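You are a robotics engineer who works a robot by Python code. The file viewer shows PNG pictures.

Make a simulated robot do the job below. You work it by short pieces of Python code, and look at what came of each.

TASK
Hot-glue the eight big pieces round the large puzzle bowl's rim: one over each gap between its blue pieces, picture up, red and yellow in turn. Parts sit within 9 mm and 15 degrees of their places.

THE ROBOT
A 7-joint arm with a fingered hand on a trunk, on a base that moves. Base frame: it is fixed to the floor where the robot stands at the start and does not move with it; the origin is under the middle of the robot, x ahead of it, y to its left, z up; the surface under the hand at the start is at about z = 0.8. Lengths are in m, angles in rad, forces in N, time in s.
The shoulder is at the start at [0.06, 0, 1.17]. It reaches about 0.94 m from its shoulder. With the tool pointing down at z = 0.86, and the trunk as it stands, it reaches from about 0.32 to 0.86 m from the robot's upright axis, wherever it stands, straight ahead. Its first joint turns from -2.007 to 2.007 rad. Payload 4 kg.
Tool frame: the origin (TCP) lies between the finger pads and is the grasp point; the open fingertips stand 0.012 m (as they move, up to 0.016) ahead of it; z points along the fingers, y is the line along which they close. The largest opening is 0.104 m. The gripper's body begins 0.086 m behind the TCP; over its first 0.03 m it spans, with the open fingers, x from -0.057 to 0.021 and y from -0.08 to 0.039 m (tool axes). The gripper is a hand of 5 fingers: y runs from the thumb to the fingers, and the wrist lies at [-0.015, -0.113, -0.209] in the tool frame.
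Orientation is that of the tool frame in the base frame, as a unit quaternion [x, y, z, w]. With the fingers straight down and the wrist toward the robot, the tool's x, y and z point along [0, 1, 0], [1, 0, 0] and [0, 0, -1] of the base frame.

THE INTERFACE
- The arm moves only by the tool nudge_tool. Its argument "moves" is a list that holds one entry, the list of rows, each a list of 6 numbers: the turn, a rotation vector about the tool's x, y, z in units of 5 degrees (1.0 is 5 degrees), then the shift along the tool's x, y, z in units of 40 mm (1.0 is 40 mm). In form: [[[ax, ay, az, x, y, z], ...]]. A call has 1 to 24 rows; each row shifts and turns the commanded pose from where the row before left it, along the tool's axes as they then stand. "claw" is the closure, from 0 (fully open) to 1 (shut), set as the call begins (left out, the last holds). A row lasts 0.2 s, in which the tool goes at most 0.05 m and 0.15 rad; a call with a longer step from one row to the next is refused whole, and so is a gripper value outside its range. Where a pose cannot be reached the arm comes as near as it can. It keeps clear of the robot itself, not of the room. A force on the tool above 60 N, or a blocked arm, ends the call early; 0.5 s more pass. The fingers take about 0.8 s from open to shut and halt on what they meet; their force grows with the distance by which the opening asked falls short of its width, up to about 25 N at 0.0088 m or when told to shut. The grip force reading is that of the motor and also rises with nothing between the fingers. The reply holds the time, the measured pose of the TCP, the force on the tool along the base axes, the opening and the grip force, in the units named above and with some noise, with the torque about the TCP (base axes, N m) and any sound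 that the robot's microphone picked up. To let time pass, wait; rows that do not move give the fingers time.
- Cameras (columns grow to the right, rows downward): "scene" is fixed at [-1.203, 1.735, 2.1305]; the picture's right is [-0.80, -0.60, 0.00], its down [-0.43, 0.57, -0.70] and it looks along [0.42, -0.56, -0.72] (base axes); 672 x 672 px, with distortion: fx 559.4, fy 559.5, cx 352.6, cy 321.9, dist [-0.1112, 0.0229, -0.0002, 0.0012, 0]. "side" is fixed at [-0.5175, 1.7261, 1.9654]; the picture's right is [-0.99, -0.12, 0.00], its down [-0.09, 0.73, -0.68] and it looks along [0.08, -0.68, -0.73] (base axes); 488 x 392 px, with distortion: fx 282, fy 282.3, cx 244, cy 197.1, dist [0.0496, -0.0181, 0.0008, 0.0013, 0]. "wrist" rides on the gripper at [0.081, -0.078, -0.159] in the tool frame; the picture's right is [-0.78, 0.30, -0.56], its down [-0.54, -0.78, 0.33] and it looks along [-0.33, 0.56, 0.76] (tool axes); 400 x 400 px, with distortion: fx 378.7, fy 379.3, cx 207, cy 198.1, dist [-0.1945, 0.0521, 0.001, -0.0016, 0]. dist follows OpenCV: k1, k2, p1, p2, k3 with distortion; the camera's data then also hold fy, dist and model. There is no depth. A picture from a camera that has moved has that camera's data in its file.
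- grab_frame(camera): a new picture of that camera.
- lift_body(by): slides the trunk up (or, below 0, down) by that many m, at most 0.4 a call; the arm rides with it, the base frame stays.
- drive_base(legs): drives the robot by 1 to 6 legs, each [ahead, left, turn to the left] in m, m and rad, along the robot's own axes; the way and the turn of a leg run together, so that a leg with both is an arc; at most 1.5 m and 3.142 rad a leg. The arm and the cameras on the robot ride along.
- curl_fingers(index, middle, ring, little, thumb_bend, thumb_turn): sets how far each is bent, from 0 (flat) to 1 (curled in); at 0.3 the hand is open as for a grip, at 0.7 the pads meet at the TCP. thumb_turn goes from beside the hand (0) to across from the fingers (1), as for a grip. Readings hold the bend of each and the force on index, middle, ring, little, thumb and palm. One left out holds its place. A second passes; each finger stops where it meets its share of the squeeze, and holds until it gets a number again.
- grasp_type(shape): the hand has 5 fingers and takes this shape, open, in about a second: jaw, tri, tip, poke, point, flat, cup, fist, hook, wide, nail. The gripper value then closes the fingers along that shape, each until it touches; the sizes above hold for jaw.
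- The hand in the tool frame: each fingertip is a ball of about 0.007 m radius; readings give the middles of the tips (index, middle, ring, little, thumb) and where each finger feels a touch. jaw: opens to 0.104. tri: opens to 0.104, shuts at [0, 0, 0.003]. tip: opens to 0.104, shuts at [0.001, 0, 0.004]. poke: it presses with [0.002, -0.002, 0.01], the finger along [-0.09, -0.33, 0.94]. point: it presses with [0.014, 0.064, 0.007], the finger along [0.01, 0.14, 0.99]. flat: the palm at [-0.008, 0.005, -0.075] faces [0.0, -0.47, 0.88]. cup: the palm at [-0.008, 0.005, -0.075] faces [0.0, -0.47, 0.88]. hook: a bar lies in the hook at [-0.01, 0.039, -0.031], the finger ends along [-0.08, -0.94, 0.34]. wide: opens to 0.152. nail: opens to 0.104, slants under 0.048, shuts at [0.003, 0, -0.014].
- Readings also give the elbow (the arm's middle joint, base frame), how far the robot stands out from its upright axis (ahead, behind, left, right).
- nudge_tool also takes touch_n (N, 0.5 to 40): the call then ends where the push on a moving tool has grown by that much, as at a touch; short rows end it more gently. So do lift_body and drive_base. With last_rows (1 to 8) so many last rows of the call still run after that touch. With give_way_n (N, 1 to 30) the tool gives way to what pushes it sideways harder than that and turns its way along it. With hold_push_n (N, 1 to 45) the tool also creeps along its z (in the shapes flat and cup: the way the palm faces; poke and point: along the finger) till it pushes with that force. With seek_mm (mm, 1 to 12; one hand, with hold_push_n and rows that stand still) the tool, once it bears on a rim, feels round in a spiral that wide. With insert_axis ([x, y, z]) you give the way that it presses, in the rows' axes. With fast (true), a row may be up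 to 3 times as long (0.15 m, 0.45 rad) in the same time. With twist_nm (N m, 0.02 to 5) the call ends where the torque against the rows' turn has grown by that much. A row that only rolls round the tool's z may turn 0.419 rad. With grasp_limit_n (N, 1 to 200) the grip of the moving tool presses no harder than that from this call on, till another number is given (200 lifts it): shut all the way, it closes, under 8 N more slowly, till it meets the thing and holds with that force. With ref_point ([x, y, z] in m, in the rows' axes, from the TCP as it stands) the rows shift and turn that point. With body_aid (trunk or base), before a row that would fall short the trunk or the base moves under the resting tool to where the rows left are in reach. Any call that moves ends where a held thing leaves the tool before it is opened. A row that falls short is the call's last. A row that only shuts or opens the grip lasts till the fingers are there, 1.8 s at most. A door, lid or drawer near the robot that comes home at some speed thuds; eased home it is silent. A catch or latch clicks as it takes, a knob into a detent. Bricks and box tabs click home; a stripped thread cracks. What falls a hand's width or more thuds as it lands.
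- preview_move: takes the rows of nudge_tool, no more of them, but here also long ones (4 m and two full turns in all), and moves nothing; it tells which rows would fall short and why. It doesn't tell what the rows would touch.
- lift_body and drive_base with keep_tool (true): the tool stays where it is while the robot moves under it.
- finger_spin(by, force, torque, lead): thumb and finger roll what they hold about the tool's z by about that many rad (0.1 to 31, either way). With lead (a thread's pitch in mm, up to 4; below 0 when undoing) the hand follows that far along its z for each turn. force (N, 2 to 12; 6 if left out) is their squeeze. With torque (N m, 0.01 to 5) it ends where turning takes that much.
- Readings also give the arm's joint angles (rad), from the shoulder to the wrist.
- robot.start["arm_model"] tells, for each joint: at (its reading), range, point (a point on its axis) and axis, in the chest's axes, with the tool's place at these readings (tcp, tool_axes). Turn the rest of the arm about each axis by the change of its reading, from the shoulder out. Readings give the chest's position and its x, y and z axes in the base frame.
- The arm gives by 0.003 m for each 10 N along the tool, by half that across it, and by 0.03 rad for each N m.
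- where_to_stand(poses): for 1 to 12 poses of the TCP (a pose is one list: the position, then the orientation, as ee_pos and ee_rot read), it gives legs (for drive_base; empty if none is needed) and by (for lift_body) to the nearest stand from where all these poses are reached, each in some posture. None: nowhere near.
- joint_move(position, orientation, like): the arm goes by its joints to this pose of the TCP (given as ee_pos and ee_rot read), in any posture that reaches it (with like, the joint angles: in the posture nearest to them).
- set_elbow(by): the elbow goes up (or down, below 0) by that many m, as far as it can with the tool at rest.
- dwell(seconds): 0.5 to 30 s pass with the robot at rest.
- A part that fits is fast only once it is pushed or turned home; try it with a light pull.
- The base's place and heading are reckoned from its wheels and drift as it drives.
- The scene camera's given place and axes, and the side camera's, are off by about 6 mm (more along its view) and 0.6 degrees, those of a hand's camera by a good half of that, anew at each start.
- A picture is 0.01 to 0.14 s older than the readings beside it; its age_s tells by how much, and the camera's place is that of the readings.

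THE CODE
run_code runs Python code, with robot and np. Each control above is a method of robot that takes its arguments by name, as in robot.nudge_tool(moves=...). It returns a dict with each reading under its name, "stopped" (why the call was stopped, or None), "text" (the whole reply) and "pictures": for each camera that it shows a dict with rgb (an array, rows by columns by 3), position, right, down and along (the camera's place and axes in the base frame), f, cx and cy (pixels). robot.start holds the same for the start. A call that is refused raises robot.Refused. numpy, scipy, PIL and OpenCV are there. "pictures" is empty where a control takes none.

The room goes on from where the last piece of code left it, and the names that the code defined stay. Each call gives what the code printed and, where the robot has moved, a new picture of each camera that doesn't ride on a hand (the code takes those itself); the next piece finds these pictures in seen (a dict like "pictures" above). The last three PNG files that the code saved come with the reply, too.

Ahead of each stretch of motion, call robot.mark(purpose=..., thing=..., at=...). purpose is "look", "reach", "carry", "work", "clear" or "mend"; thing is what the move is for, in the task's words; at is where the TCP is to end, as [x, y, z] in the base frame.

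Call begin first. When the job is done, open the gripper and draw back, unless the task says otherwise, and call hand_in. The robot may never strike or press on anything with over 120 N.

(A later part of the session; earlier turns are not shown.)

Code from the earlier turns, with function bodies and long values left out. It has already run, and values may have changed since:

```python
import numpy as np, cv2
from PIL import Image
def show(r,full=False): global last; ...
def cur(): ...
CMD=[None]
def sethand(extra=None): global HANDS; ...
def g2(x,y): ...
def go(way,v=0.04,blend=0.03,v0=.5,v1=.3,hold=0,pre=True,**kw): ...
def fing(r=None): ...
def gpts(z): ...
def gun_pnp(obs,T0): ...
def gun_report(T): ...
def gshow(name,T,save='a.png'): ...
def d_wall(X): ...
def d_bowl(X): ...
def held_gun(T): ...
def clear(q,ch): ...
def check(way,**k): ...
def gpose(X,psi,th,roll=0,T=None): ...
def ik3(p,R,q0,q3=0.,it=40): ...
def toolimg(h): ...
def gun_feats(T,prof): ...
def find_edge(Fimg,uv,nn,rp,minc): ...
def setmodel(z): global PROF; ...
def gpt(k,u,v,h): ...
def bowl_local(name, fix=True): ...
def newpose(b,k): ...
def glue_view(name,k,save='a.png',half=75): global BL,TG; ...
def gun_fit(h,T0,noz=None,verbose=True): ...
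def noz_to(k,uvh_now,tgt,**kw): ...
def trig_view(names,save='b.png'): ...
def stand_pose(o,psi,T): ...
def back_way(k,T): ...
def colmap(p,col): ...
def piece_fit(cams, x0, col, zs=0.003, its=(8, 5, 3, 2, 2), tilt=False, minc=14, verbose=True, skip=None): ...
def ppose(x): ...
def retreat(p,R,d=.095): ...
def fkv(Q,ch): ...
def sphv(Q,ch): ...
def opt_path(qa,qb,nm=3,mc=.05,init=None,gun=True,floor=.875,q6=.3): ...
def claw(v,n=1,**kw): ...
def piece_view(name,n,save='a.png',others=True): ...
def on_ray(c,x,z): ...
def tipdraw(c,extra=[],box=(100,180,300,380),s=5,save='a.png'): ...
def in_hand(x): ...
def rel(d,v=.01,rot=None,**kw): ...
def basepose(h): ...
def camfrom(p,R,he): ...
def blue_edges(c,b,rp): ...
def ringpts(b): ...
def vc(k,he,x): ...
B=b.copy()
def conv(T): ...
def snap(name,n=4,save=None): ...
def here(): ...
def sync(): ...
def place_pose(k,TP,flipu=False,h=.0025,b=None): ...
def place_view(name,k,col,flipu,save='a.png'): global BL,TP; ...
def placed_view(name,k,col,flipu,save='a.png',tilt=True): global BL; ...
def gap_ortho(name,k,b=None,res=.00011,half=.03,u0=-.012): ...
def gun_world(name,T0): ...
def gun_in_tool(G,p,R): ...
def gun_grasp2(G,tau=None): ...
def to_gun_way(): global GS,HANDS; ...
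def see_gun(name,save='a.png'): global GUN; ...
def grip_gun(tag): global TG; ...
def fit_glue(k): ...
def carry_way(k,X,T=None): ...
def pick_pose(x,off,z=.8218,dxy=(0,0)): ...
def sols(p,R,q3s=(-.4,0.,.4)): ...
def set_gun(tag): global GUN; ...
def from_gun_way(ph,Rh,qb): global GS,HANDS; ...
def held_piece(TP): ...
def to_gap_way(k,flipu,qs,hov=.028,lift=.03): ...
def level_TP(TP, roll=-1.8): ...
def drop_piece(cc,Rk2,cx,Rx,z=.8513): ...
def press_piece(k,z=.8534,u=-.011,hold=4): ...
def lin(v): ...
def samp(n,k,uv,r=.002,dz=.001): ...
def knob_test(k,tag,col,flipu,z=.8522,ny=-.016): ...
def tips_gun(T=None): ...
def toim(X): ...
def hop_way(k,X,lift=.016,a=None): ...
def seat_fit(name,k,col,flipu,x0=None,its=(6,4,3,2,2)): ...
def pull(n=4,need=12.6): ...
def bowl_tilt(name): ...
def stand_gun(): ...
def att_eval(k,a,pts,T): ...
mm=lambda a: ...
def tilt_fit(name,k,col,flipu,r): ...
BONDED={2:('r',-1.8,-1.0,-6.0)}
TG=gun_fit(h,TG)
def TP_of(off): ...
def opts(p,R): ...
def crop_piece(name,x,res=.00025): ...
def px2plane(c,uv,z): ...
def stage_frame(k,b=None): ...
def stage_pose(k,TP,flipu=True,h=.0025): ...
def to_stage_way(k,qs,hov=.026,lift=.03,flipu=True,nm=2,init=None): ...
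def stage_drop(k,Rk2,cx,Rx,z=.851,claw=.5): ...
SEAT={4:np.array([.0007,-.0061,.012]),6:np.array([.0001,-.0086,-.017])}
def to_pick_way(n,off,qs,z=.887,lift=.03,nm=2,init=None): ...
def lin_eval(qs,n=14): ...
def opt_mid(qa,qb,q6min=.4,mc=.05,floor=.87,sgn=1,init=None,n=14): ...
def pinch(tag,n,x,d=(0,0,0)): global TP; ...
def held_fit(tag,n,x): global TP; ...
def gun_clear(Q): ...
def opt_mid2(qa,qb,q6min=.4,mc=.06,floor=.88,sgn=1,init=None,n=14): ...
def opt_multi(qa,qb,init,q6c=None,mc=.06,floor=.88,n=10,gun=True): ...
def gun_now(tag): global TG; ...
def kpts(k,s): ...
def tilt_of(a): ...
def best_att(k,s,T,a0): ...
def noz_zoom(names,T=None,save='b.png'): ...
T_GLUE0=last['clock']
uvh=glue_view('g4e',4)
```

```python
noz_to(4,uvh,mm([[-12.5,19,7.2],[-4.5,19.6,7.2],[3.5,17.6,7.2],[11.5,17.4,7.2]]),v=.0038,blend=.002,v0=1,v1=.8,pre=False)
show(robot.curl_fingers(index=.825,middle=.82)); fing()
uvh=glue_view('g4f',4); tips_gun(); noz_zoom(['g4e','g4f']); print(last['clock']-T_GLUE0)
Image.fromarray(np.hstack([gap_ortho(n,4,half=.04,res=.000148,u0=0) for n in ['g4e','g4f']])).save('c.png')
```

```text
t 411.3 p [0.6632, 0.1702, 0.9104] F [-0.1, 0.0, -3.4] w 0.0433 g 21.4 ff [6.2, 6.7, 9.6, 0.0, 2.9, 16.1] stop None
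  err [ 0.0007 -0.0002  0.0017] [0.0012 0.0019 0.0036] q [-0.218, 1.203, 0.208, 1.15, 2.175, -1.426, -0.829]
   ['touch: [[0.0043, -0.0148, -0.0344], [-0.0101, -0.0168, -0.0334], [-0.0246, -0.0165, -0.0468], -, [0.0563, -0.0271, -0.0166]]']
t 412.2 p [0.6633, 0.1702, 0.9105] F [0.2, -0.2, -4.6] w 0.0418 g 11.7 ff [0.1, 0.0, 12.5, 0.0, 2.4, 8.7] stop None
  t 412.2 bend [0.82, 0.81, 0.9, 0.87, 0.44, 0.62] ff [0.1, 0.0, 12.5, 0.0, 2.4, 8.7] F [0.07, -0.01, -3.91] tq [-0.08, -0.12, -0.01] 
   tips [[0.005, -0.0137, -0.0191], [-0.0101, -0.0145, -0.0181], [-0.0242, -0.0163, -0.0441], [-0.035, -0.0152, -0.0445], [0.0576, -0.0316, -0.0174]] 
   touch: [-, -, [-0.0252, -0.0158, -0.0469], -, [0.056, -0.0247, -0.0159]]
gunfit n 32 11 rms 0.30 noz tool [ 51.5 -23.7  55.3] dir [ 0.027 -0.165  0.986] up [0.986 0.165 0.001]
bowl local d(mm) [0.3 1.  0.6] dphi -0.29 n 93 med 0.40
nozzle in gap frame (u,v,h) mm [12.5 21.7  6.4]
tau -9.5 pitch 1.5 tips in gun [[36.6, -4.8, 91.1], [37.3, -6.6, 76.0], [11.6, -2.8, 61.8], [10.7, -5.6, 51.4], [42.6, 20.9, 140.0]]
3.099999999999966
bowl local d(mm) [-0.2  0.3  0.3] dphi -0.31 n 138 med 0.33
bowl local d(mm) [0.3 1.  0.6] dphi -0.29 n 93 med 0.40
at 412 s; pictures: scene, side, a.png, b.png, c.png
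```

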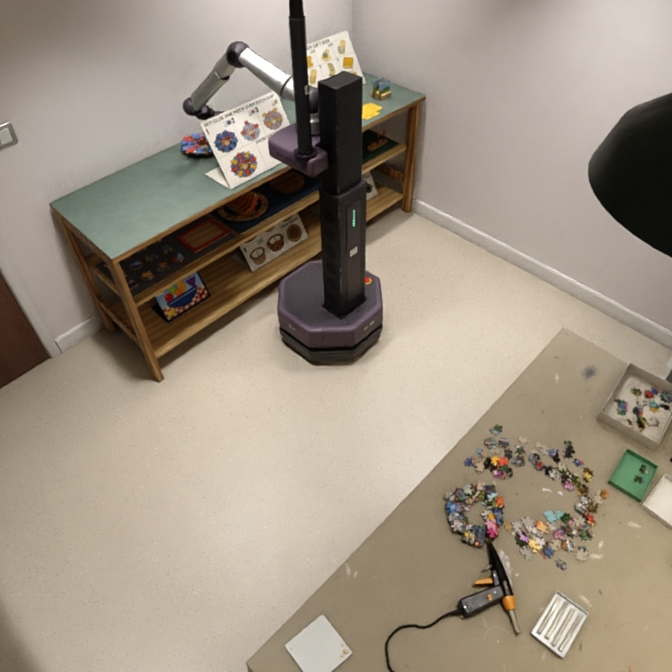

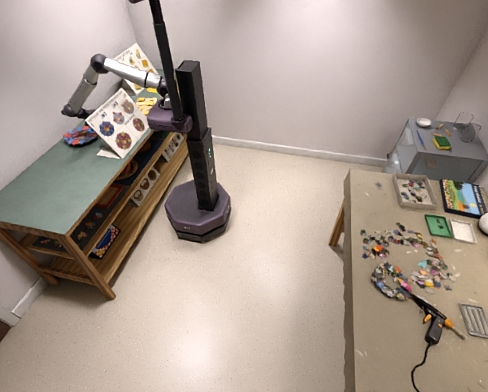

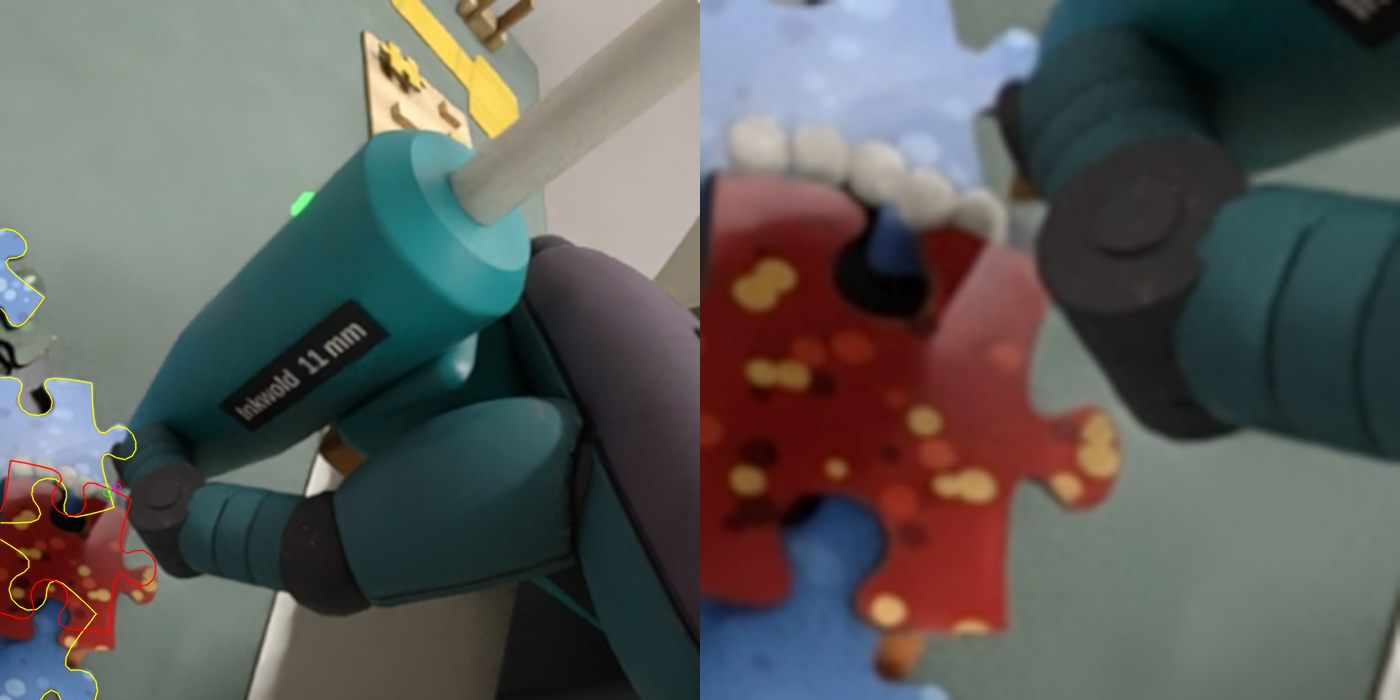

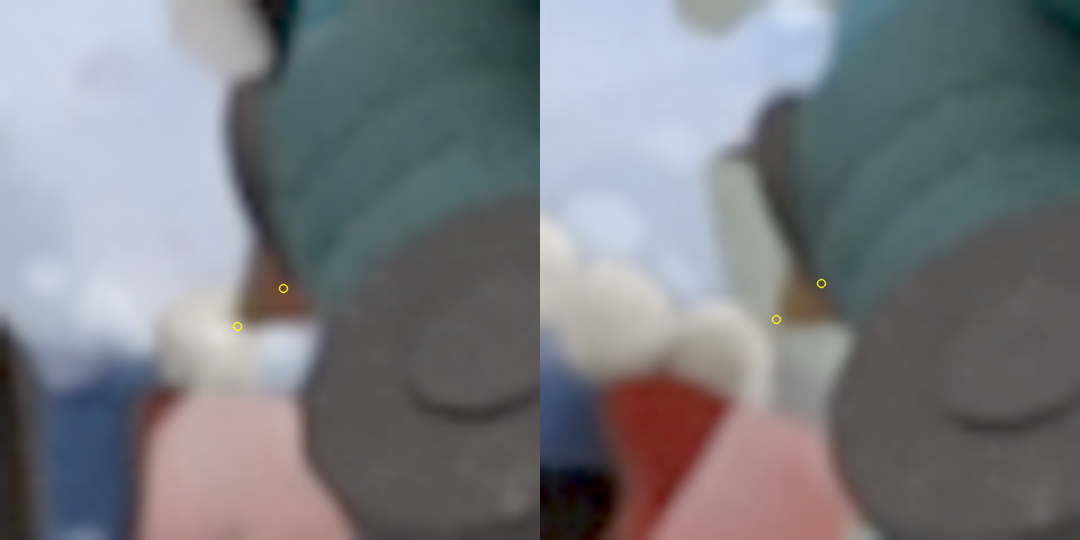

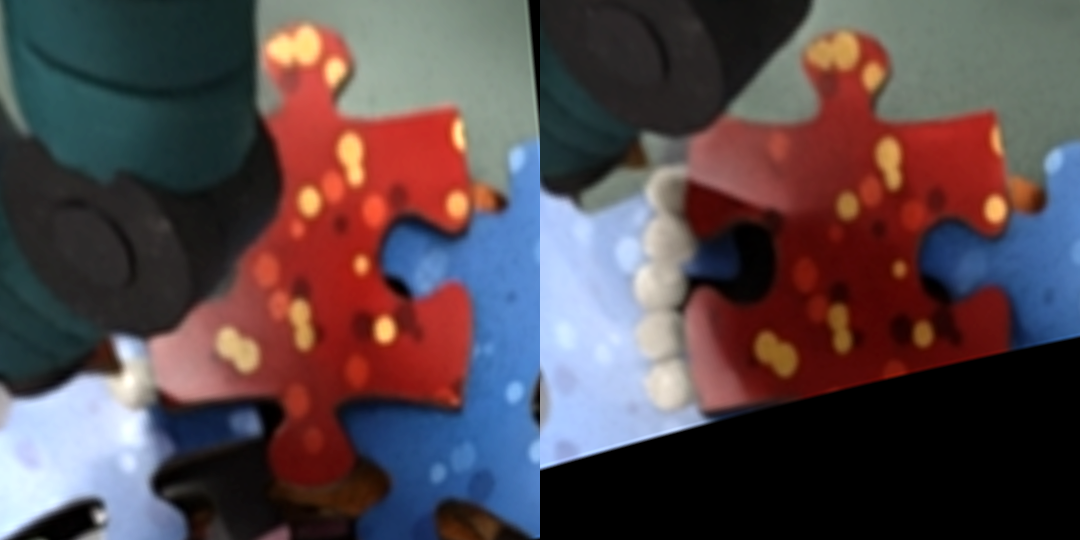

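```python
robot.mark(purpose='carry',thing='red piece onto the hot glue',at=(CMD[0][0]+newpose(B,4)[1]@(mm([.4,-11,2.4])-uvh)).round(3).tolist())
noz_to(4,uvh,mm([[10,14,9],[.4,-22.6,9],[.4,-22.6,3.4]]),v=.014,blend=.003,v0=.6,v1=.2,pre=False)
uvh=glue_view('g4g',4); tips_gun(); noz_zoom(['g4g']); print(last['clock']-T_GLUE0); fing()
```

```text
t 414.0 p [0.6664, 0.2159, 0.9074] F [0.9, 0.1, -3.6] w 0.0416 g 11.4 ff [0.0, 0.1, 12.5, 0.0, 2.4, 8.6] stop None
  err [-0.0007 -0.0002  0.0017] [ 0.0028  0.0055 -0.001 ] q [-0.295, 1.248, 0.216, 1.059, 2.217, -1.492, -0.822]
   ['touch: [-, -, [-0.0251, -0.0169, -0.0465], -, [0.0562, -0.0248, -0.0159]]']
gunfit n 32 10 rms 0.33 noz tool [ 51.5 -23.9  55.1] dir [ 0.025 -0.166  0.986] up [0.987 0.159 0.001]
bowl local d(mm) [-0.4 -0.3 -0.5] dphi -0.23 n 213 med 0.31
nozzle in gap frame (u,v,h) mm [  0.9 -24.4   4.4]
tau -9.5 pitch 1.5 tips in gun [[36.8, -4.8, 91.0], [36.5, -6.7, 75.7], [11.8, -2.6, 61.7], [11.0, -5.3, 51.2], [44.7, 20.9, 141.2]]
4.899999999999977
  t 414.0 bend [0.82, 0.82, 0.9, 0.87, 0.44, 0.62] ff [0.0, 0.1, 12.5, 0.0, 2.4, 8.6] F [0.9, 0.1, -3.6] tq [-0.09, -0.09, -0.01] 
   tips [[0.005, -0.0137, -0.0191], [-0.0104, -0.0142, -0.0191], [-0.0242, -0.0163, -0.0441], [-0.035, -0.0152, -0.0445], [0.0588, -0.032, -0.0155]] 
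   touch: [-, -, [-0.0251, -0.0169, -0.0465], -, [0.0562, -0.0248, -0.0159]]
at 414 s; pictures: scene, side, a.png, b.png
```

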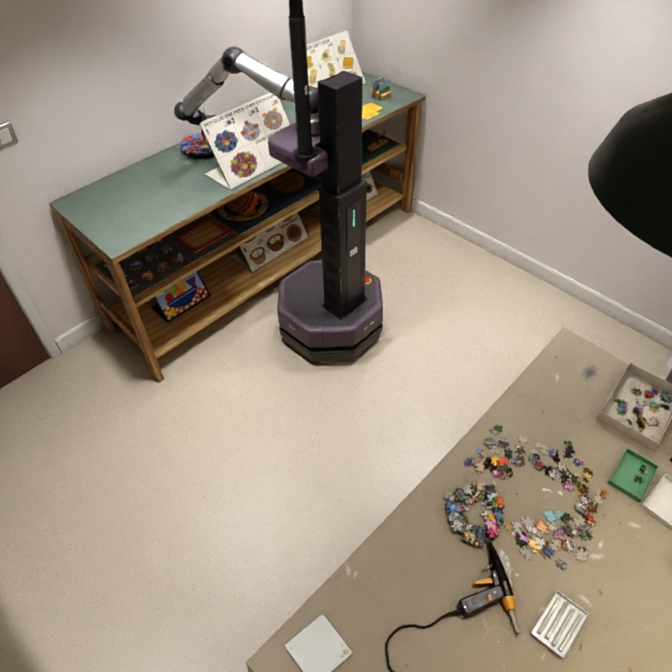

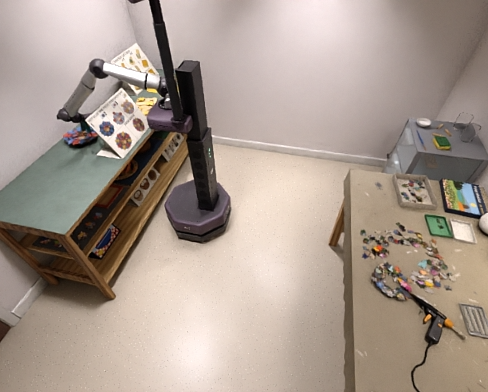

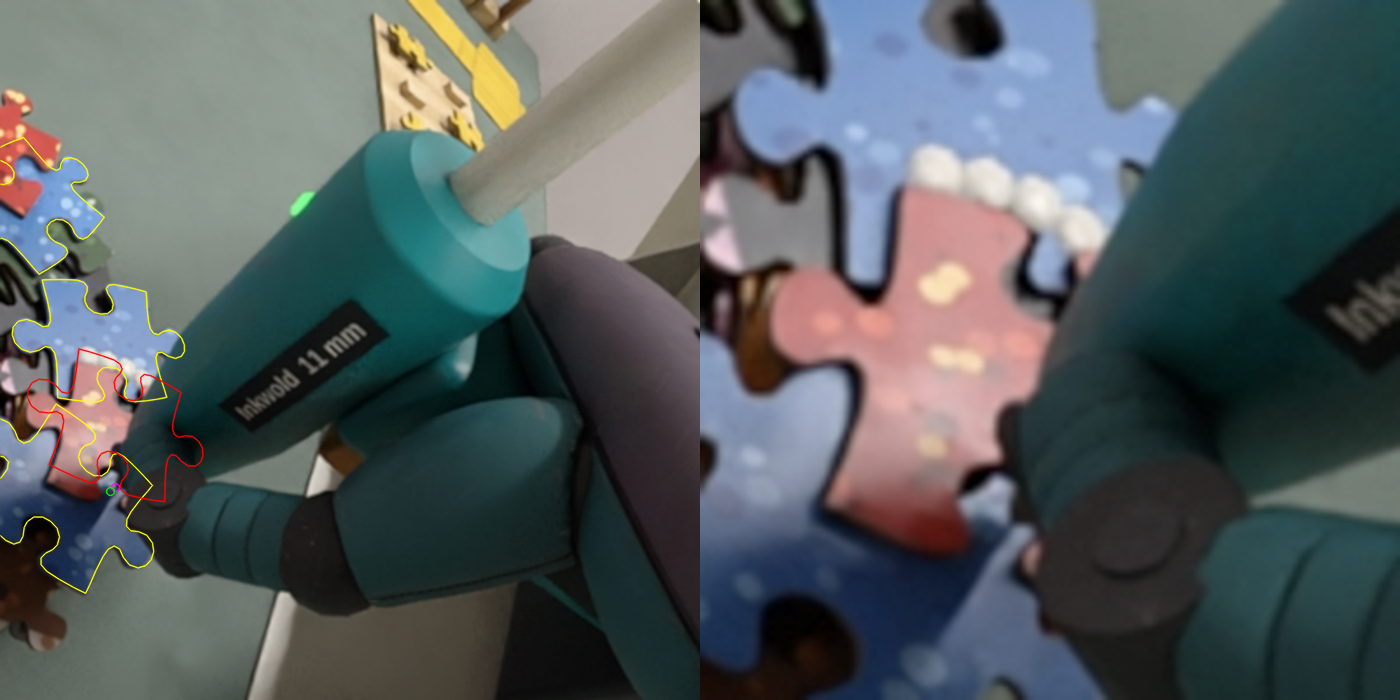

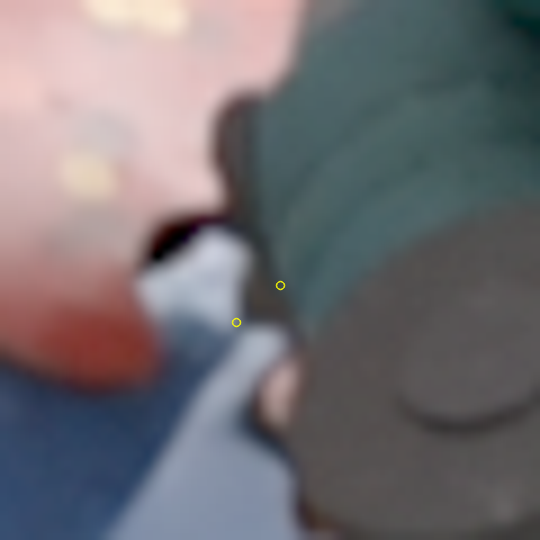

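```python
noz_to(4,uvh,mm([[.6,-23,2.6],[.3,-10.8,2.6]]),v=.005,blend=.0012,v0=.6,v1=.7,pre=False,hold=1)
uvh=glue_view('g4h',4); print(last['clock']-T_GLUE0); fing()
r=seat_fit('g4h',4,'r',True,[0,0,0],its=(8,6,4,3,2,2))
Image.fromarray(np.hstack([gap_ortho(n,4,half=.04,res=.000148,u0=0) for n in ['g4g','g4h']])).save('c.png')
```

```text
t 415.2 p [0.6704, 0.2044, 0.9052] F [0.2, 0.7, -3.1] w 0.0417 g 11.3 ff [0.0, 0.0, 11.9, 0.1, 2.8, 8.5] stop None
  err [0.0005 0.0016 0.0013] [ 0.005   0.0053 -0.001 ] q [-0.274, 1.248, 0.213, 1.065, 2.206, -1.475, -0.834]
   ['touch: [-, -, [-0.025, -0.0156, -0.0473], -, [0.0563, -0.0263, -0.0163]]']
gunfit n 32 10 rms 0.35 noz tool [ 50.4 -25.6  55.4] dir [ 0.018 -0.18   0.984] up [0.987 0.162 0.012]
bowl local d(mm) [ 0.3  0.9 -0.4] dphi -0.34 n 199 med 0.37
nozzle in gap frame (u,v,h) mm [  1.  -13.2   2.2]
6.099999999999966
  t 415.2 bend [0.82, 0.82, 0.9, 0.87, 0.44, 0.62] ff [0.0, 0.0, 11.9, 0.1, 2.8, 8.5] F [0.2, 0.7, -3.1] tq [-0.05, -0.08, 0.06] 
   tips [[0.005, -0.0137, -0.0191], [-0.0104, -0.0142, -0.0191], [-0.0241, -0.0161, -0.0451], [-0.035, -0.0152, -0.0445], [0.0588, -0.032, -0.0155]] 
   touch: [-, -, [-0.025, -0.0156, -0.0473], -, [0.0563, -0.0263, -0.0163]]
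piece r [0.7147 0.2001 0.8398] ypr [9.3 0.  0. ] n [17] med 0.17
seat (u,v) mm [2.  0.3] yaw -0.0
bowl local d(mm) [-0.4 -0.3 -0.5] dphi -0.23 n 213 med 0.31
bowl local d(mm) [ 0.3  0.9 -0.4] dphi -0.34 n 199 med 0.37
at 415 s; pictures: scene, side, a.png, b.png, c.png
```

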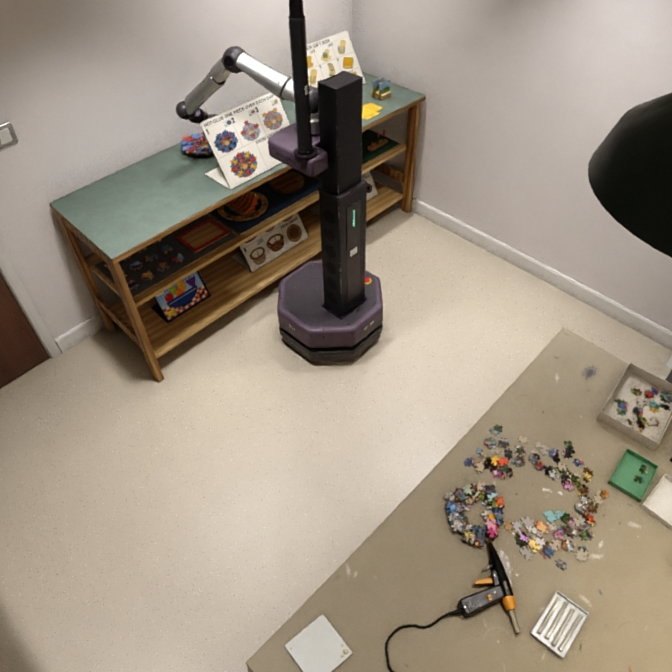

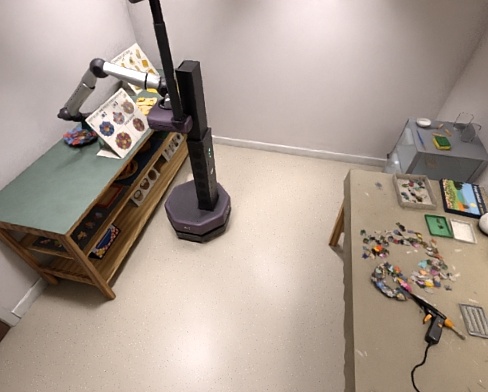

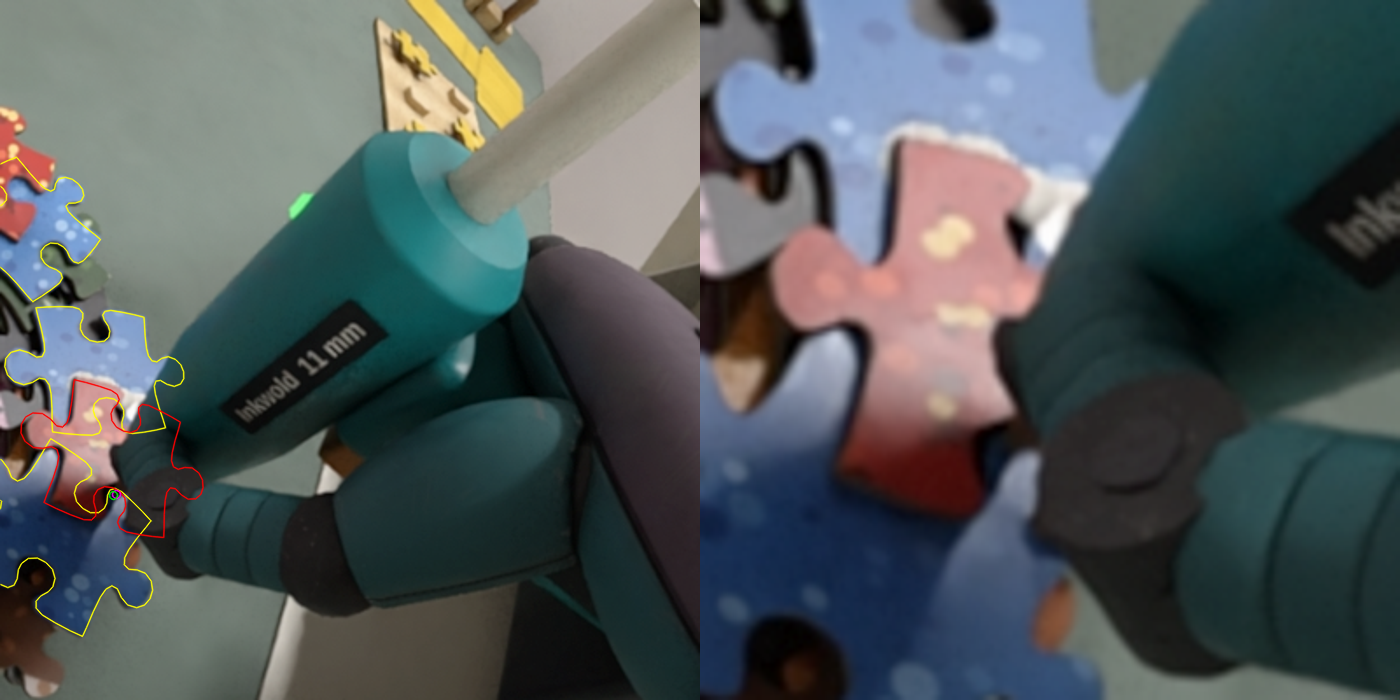

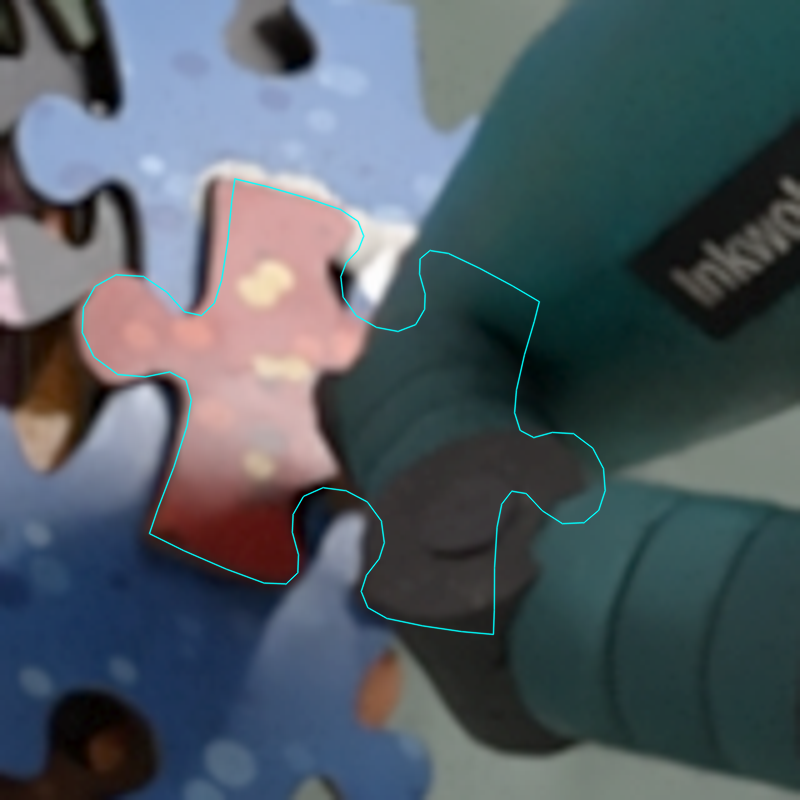

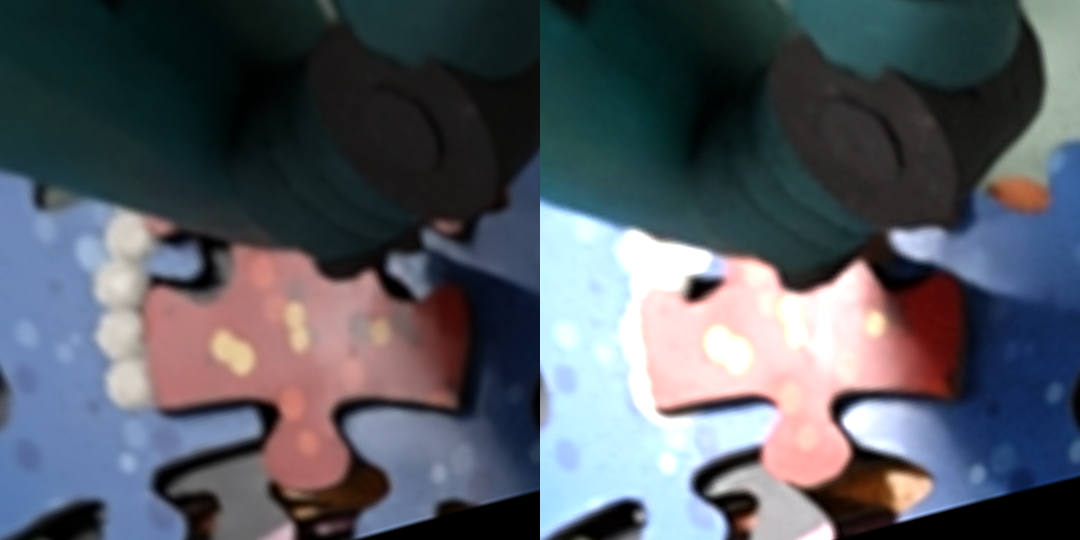

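```python
def press_noz(k,uvh,s=1,hp=2.2,secs=4.5,at=(-9,7)):
    e=uvh*1e3; tgt=[at[0],s*at[1],hp]
    robot.mark(purpose='work',thing='press the piece into the glue',at=(CMD[0][0]+newpose(B,k)[1]@(mm(tgt)-uvh)).round(3).tolist())
    noz_to(k,uvh,mm([[e[0],e[1]-s*2.5,4.5],[e[0],e[1]-s*2,8],[at[0],s*at[1],8],tgt]),v=.008,blend=.002,v0=.5,v1=.3,pre=False,hold=2); fing()
    show(robot.dwell(seconds=secs)); fing()
press_noz(4,uvh)
uvh=glue_view('g4i',4); print(last['clock']-T_GLUE0); tips_gun()
r=seat_fit('g4i',4,'r',True,[.001,0,0],its=(8,6,4,3,2,2))
```

```text
t 417.2 p [0.6826, 0.1844, 0.9069] F [-0.9, 0.2, 0.6] w 0.0417 g 12.0 ff [0.0, 0.0, 11.5, 0.0, 3.1, 8.9] stop None
  err [-0.0005 -0.0002  0.0029] [ 0.0047 -0.0026 -0.0002] q [-0.246, 1.265, 0.208, 1.019, 2.189, -1.47, -0.873]
   ['touch: [-, -, [-0.025, -0.0161, -0.0463], -, [0.014, -0.0173, -0.083]]']
  t 417.2 bend [0.82, 0.82, 0.9, 0.87, 0.45, 0.61] ff [0.0, 0.0, 11.5, 0.0, 3.1, 8.9] F [-0.9, 0.54, 0.83] tq [-0.09, -0.27, 0.01] 
   tips [[0.005, -0.0137, -0.0191], [-0.0104, -0.0142, -0.0191], [-0.0241, -0.0161, -0.0451], [-0.035, -0.0152, -0.0445], [0.0594, -0.0325, -0.0177]] 
   touch: [-, -, [-0.025, -0.0161, -0.0463], -, [0.014, -0.0173, -0.083]]
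t 421.8 p [0.6834, 0.1844, 0.9071] F [0.5, -0.5, -0.9] w 0.0417 g 11.4 ff [0.0, 0.0, 10.8, 0.0, 4.5, 8.5] stop None
  t 421.8 bend [0.82, 0.82, 0.9, 0.87, 0.45, 0.61] ff [0.0, 0.0, 10.8, 0.0, 4.5, 8.5] F [-0.02, 0.13, -0.21] tq [-0.08, -0.24, -0.05] 
   tips [[0.005, -0.0137, -0.0191], [-0.0104, -0.0142, -0.0191], [-0.0241, -0.0161, -0.0451], [-0.035, -0.0152, -0.0445], [0.0596, -0.0306, -0.0173]] 
   touch: [-, -, [-0.0242, -0.0157, -0.0469], -, [0.0142, -0.0177, -0.0834]]
gunfit n 32 12 rms 0.39 noz tool [ 53.5 -20.9  53.9] dir [ 0.041 -0.145  0.989] up [ 0.986  0.166 -0.017]
bowl local d(mm) [ 2.3 -0.4  0.6] dphi 1.02 n 203 med 0.37
nozzle in gap frame (u,v,h) mm [-9.6 10.3  4.6]
12.699999999999989
tau -8.3 pitch 2.3 tips in gun [[37.6, -3.9, 90.0], [37.0, -5.9, 74.7], [11.0, -2.4, 61.3], [11.1, -5.1, 50.7], [44.0, 21.1, 141.0]]
piece r [0.7178 0.1965 0.8408] ypr [13.5  0.  -0. ] n [55] med 0.36
seat (u,v) mm [1.4 0.8] yaw 2.8
at 422 s; pictures: scene, side, a.png, b.png
```

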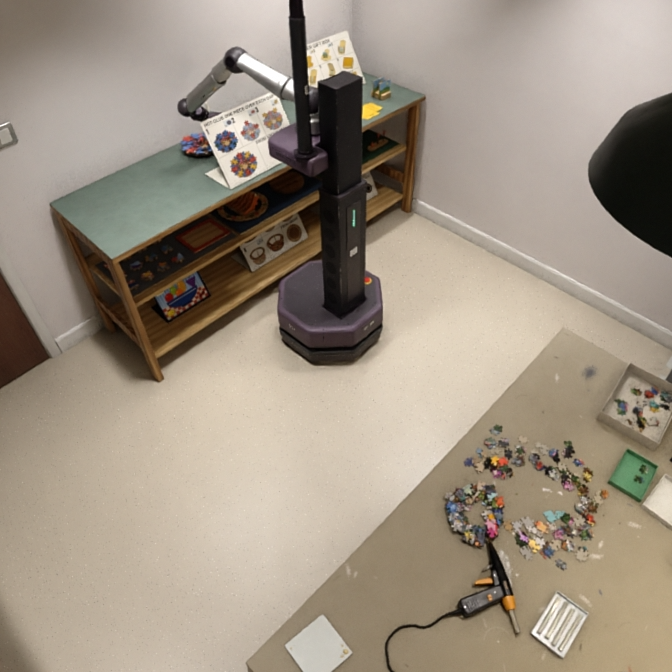

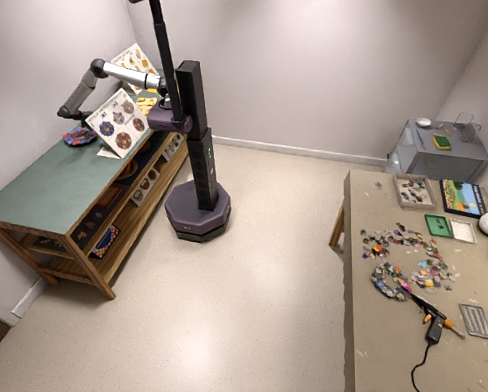

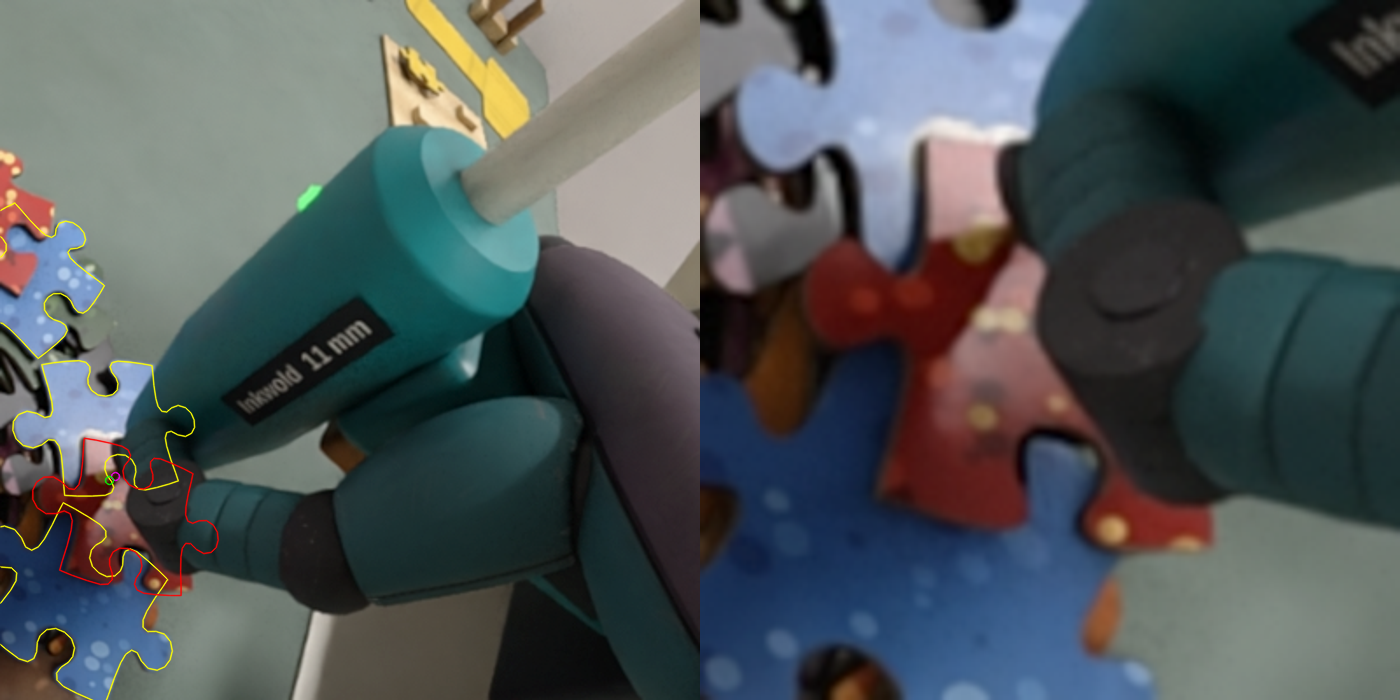

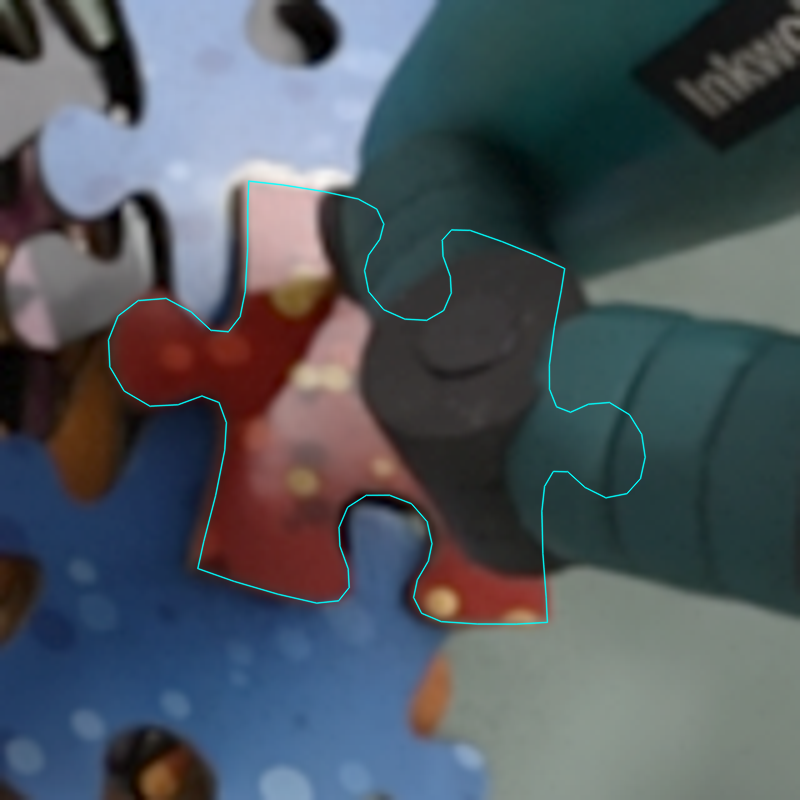

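```python
BONDED[4]=('r',1.4,.8,2.8); T_SET={4:415.}
B[:]=BL; B[2]=.8379
def dot_of(k,uvh):
    Rk=newpose(BL,k)[1]; d=Rk.T@cur()[1]@TG[1][:,0]; return uvh+d*(uvh[2]/-d[2])
def goto_bead(k,s,tag,vb=20,via=()):
    sync(); sethand(held_gun(TG)); X=gpt(k,-.0175,s*vb*1e-3,.0078); w=hop_way(k,X,lift=.014); way=w[:1]+list(via)+w[1:]
    _,ps,o=check(way,v=.03,blend=.01); assert o[:,1].min()>.025 and o[:,2].min()>.012 and o[:,0].max()<.001
    robot.mark(purpose='carry',thing='glue gun to the next gap',at=way[-1][0].round(3).tolist())
    go(way,v=.03,blend=.01,v0=.3,v1=.15); sync()
    uvh=glue_view(tag,k); tips_gun(); print('dot at',(dot_of(k,uvh)*1e3).round(1)); return uvh
uvh=goto_bead(6,1,'g6h'); r=seat_fit('g6h',6,'r',True,SEAT[6]); fing()
```

```text
8 rows; ikerr 0.0001 clear card/wall/table/bowl [0.0573 0.0844 0.0445 0.0046] q [-0.1   1.27  0.19  0.99  1.93 -1.   -1.22] maxdq [0.03 0.01 0.01 0.01 0.05 0.08 0.06] q2max 1.27
t 424.1 p [0.7922, 0.1166, 0.9017] F [0.1, -0.8, -3.6] w 0.042 g 11.5 ff [0.0, 0.0, 11.0, 0.1, 4.3, 7.7] stop None
  err [-0.0006 -0.0016 -0.0025] [ 0.002   0.003  -0.0008] q [-0.106, 1.267, 0.178, 0.99, 1.941, -0.993, -1.22]
   ['touch: [-, -, [-0.026, -0.0157, -0.0469], -, [0.0144, -0.0175, -0.083]]']
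gunfit n 32 14 rms 0.43 noz tool [ 53.  -21.4  54.2] dir [ 0.039 -0.146  0.988] up [ 0.983  0.185 -0.011]
bowl local d(mm) [ 0.2 -1.2  0.2] dphi -0.24 n 164 med 0.35
nozzle in gap frame (u,v,h) mm [-18.8  19.9   4.8]
tau -8.4 pitch 2.2 tips in gun [[37.4, -5.1, 90.4], [36.8, -7.4, 75.2], [10.9, -4.1, 61.7], [10.9, -7.1, 51.1], [43.7, 20.9, 140.9]]
dot at [-18.9  19.9   0. ]
piece r [0.8086 0.1261 0.8404] ypr [96.3 -0.  -0. ] n [14] med 0.31
seat (u,v) mm [ 1.  -9.3] yaw -4.1
  t 424.1 bend [0.82, 0.82, 0.9, 0.87, 0.45, 0.61] ff [0.0, 0.0, 11.0, 0.1, 4.3, 7.7] F [0.1, -0.8, -3.6] tq [-0.03, -0.17, 0.01] 
   tips [[0.005, -0.0137, -0.0191], [-0.0104, -0.0142, -0.0191], [-0.0241, -0.0161, -0.0451], [-0.035, -0.0152, -0.0445], [0.0596, -0.0306, -0.0173]] 
   touch: [-, -, [-0.026, -0.0157, -0.0469], -, [0.0144, -0.0175, -0.083]]
at 424 s; pictures: scene, side, a.png, b.png
```

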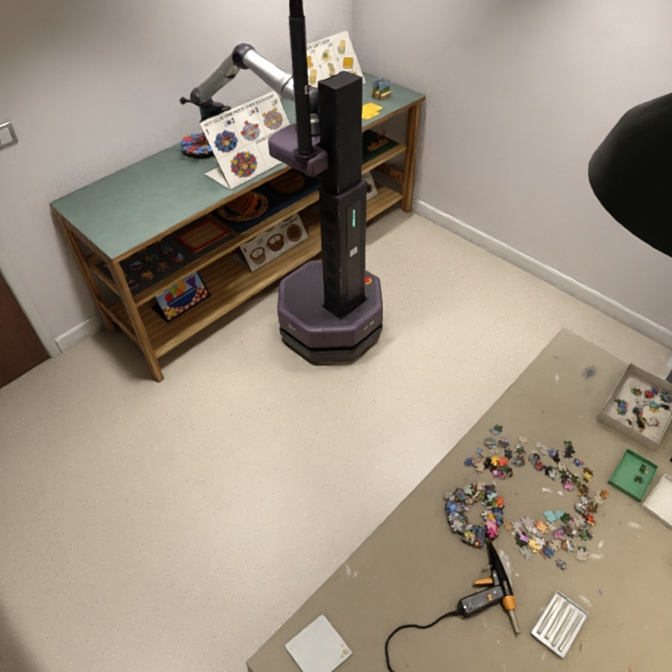

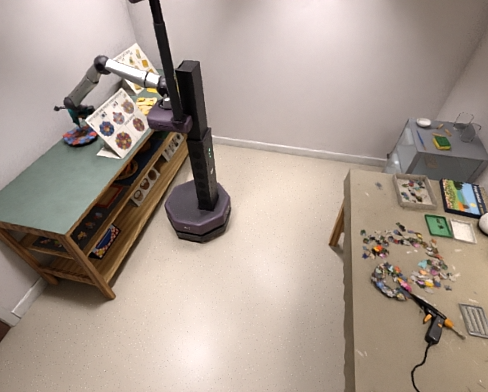

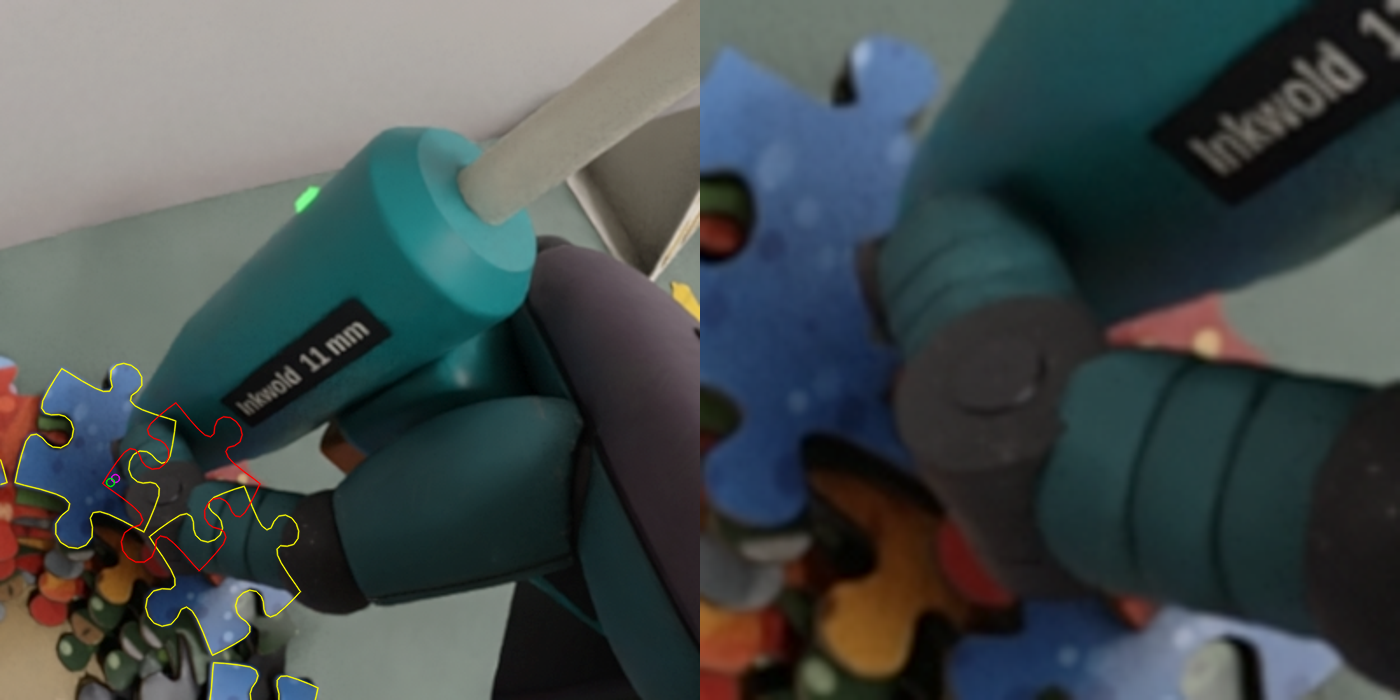

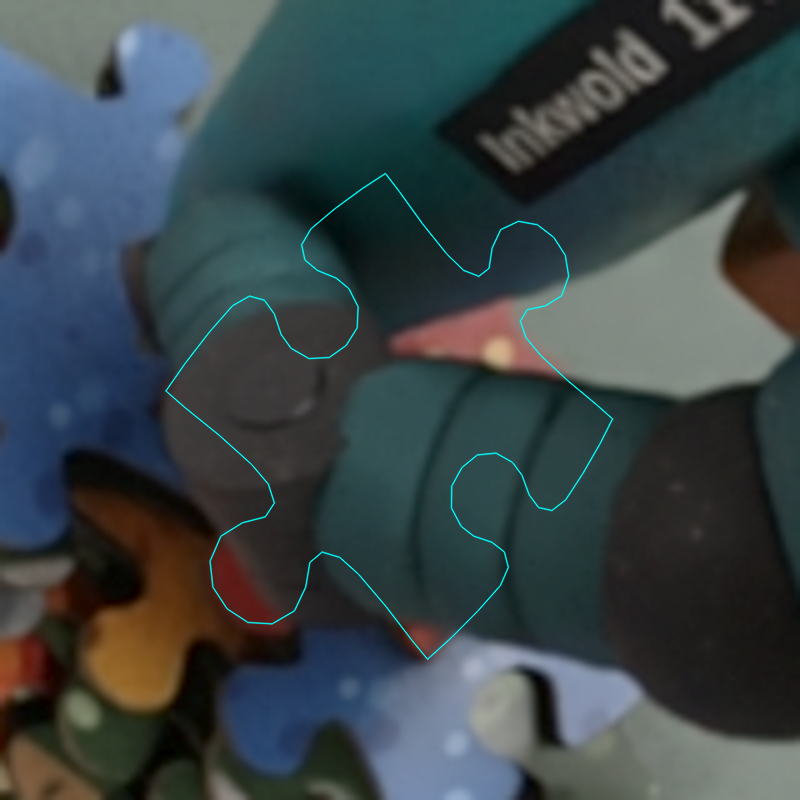

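```python
BLk=BL.copy(); BL=bowl_local('l4b'); SEAT[6]=seat_fit('l4b',6,'r',True,SEAT[6]); BL=BLk
robot.mark(purpose='work',thing='lay hot glue beside the red piece',at=cur()[0].round(3).tolist())
for i in range(2):
    show(robot.curl_fingers(index=1,middle=1)); ff=last['finger forces']
    if ff[0]+ff[1]>=9.5: break
fing(); uvh=glue_view('g6i',6); tips_gun(); print('dot at',(dot_of(6,uvh)*1e3).round(1)); noz_zoom(['g6h','g6i'])
```

```text
bowl local d(mm) [-2.6  1.1  0.4] dphi -1.46 n 444 med 0.38
piece r [0.8047 0.1295 0.8406] ypr [97.3  0.   0. ] n [111] med 0.65
seat (u,v) mm [-0.  -8.3] yaw -1.9
t 425.0 p [0.7923, 0.1167, 0.9017] F [0.3, -0.4, -3.1] w 0.0438 g 19.5 ff [4.8, 6.8, 8.7, 0.0, 6.0, 13.4] stop None
  t 425.0 bend [0.87, 0.87, 0.91, 0.88, 0.44, 0.61] ff [4.8, 6.8, 8.7, 0.0, 6.0, 13.4] F [0.09, -0.14, -3.59] tq [-0.01, -0.19, -0.02] 
   tips [[0.0027, -0.019, -0.0304], [-0.0104, -0.0206, -0.0299], [-0.0244, -0.0167, -0.0453], [-0.0355, -0.0158, -0.0448], [0.0587, -0.0327, -0.017]] 
   touch: [[0.0027, -0.0176, -0.0348], [-0.0096, -0.0207, -0.0349], [-0.026, -0.0163, -0.0488], -, [0.0564, -0.0273, -0.0177]]
gunfit n 32 13 rms 0.54 noz tool [ 52.4 -27.8  52.5] dir [ 0.035 -0.196  0.98 ] up [0.98  0.2   0.005]
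bowl local d(mm) [ 0.2 -1.2  0.1] dphi -0.25 n 165 med 0.35
nozzle in gap frame (u,v,h) mm [-25.1  17.9   5.6]
tau -11.3 pitch 2.0 tips in gun [[28.1, -1.7, 88.0], [28.4, -2.9, 74.9], [12.1, -6.3, 61.9], [12.0, -9.4, 51.2], [45.8, 19.8, 140.2]]
dot at [-25.4  17.8   0. ]
at 425 s; pictures: scene, side, a.png, b.png
```

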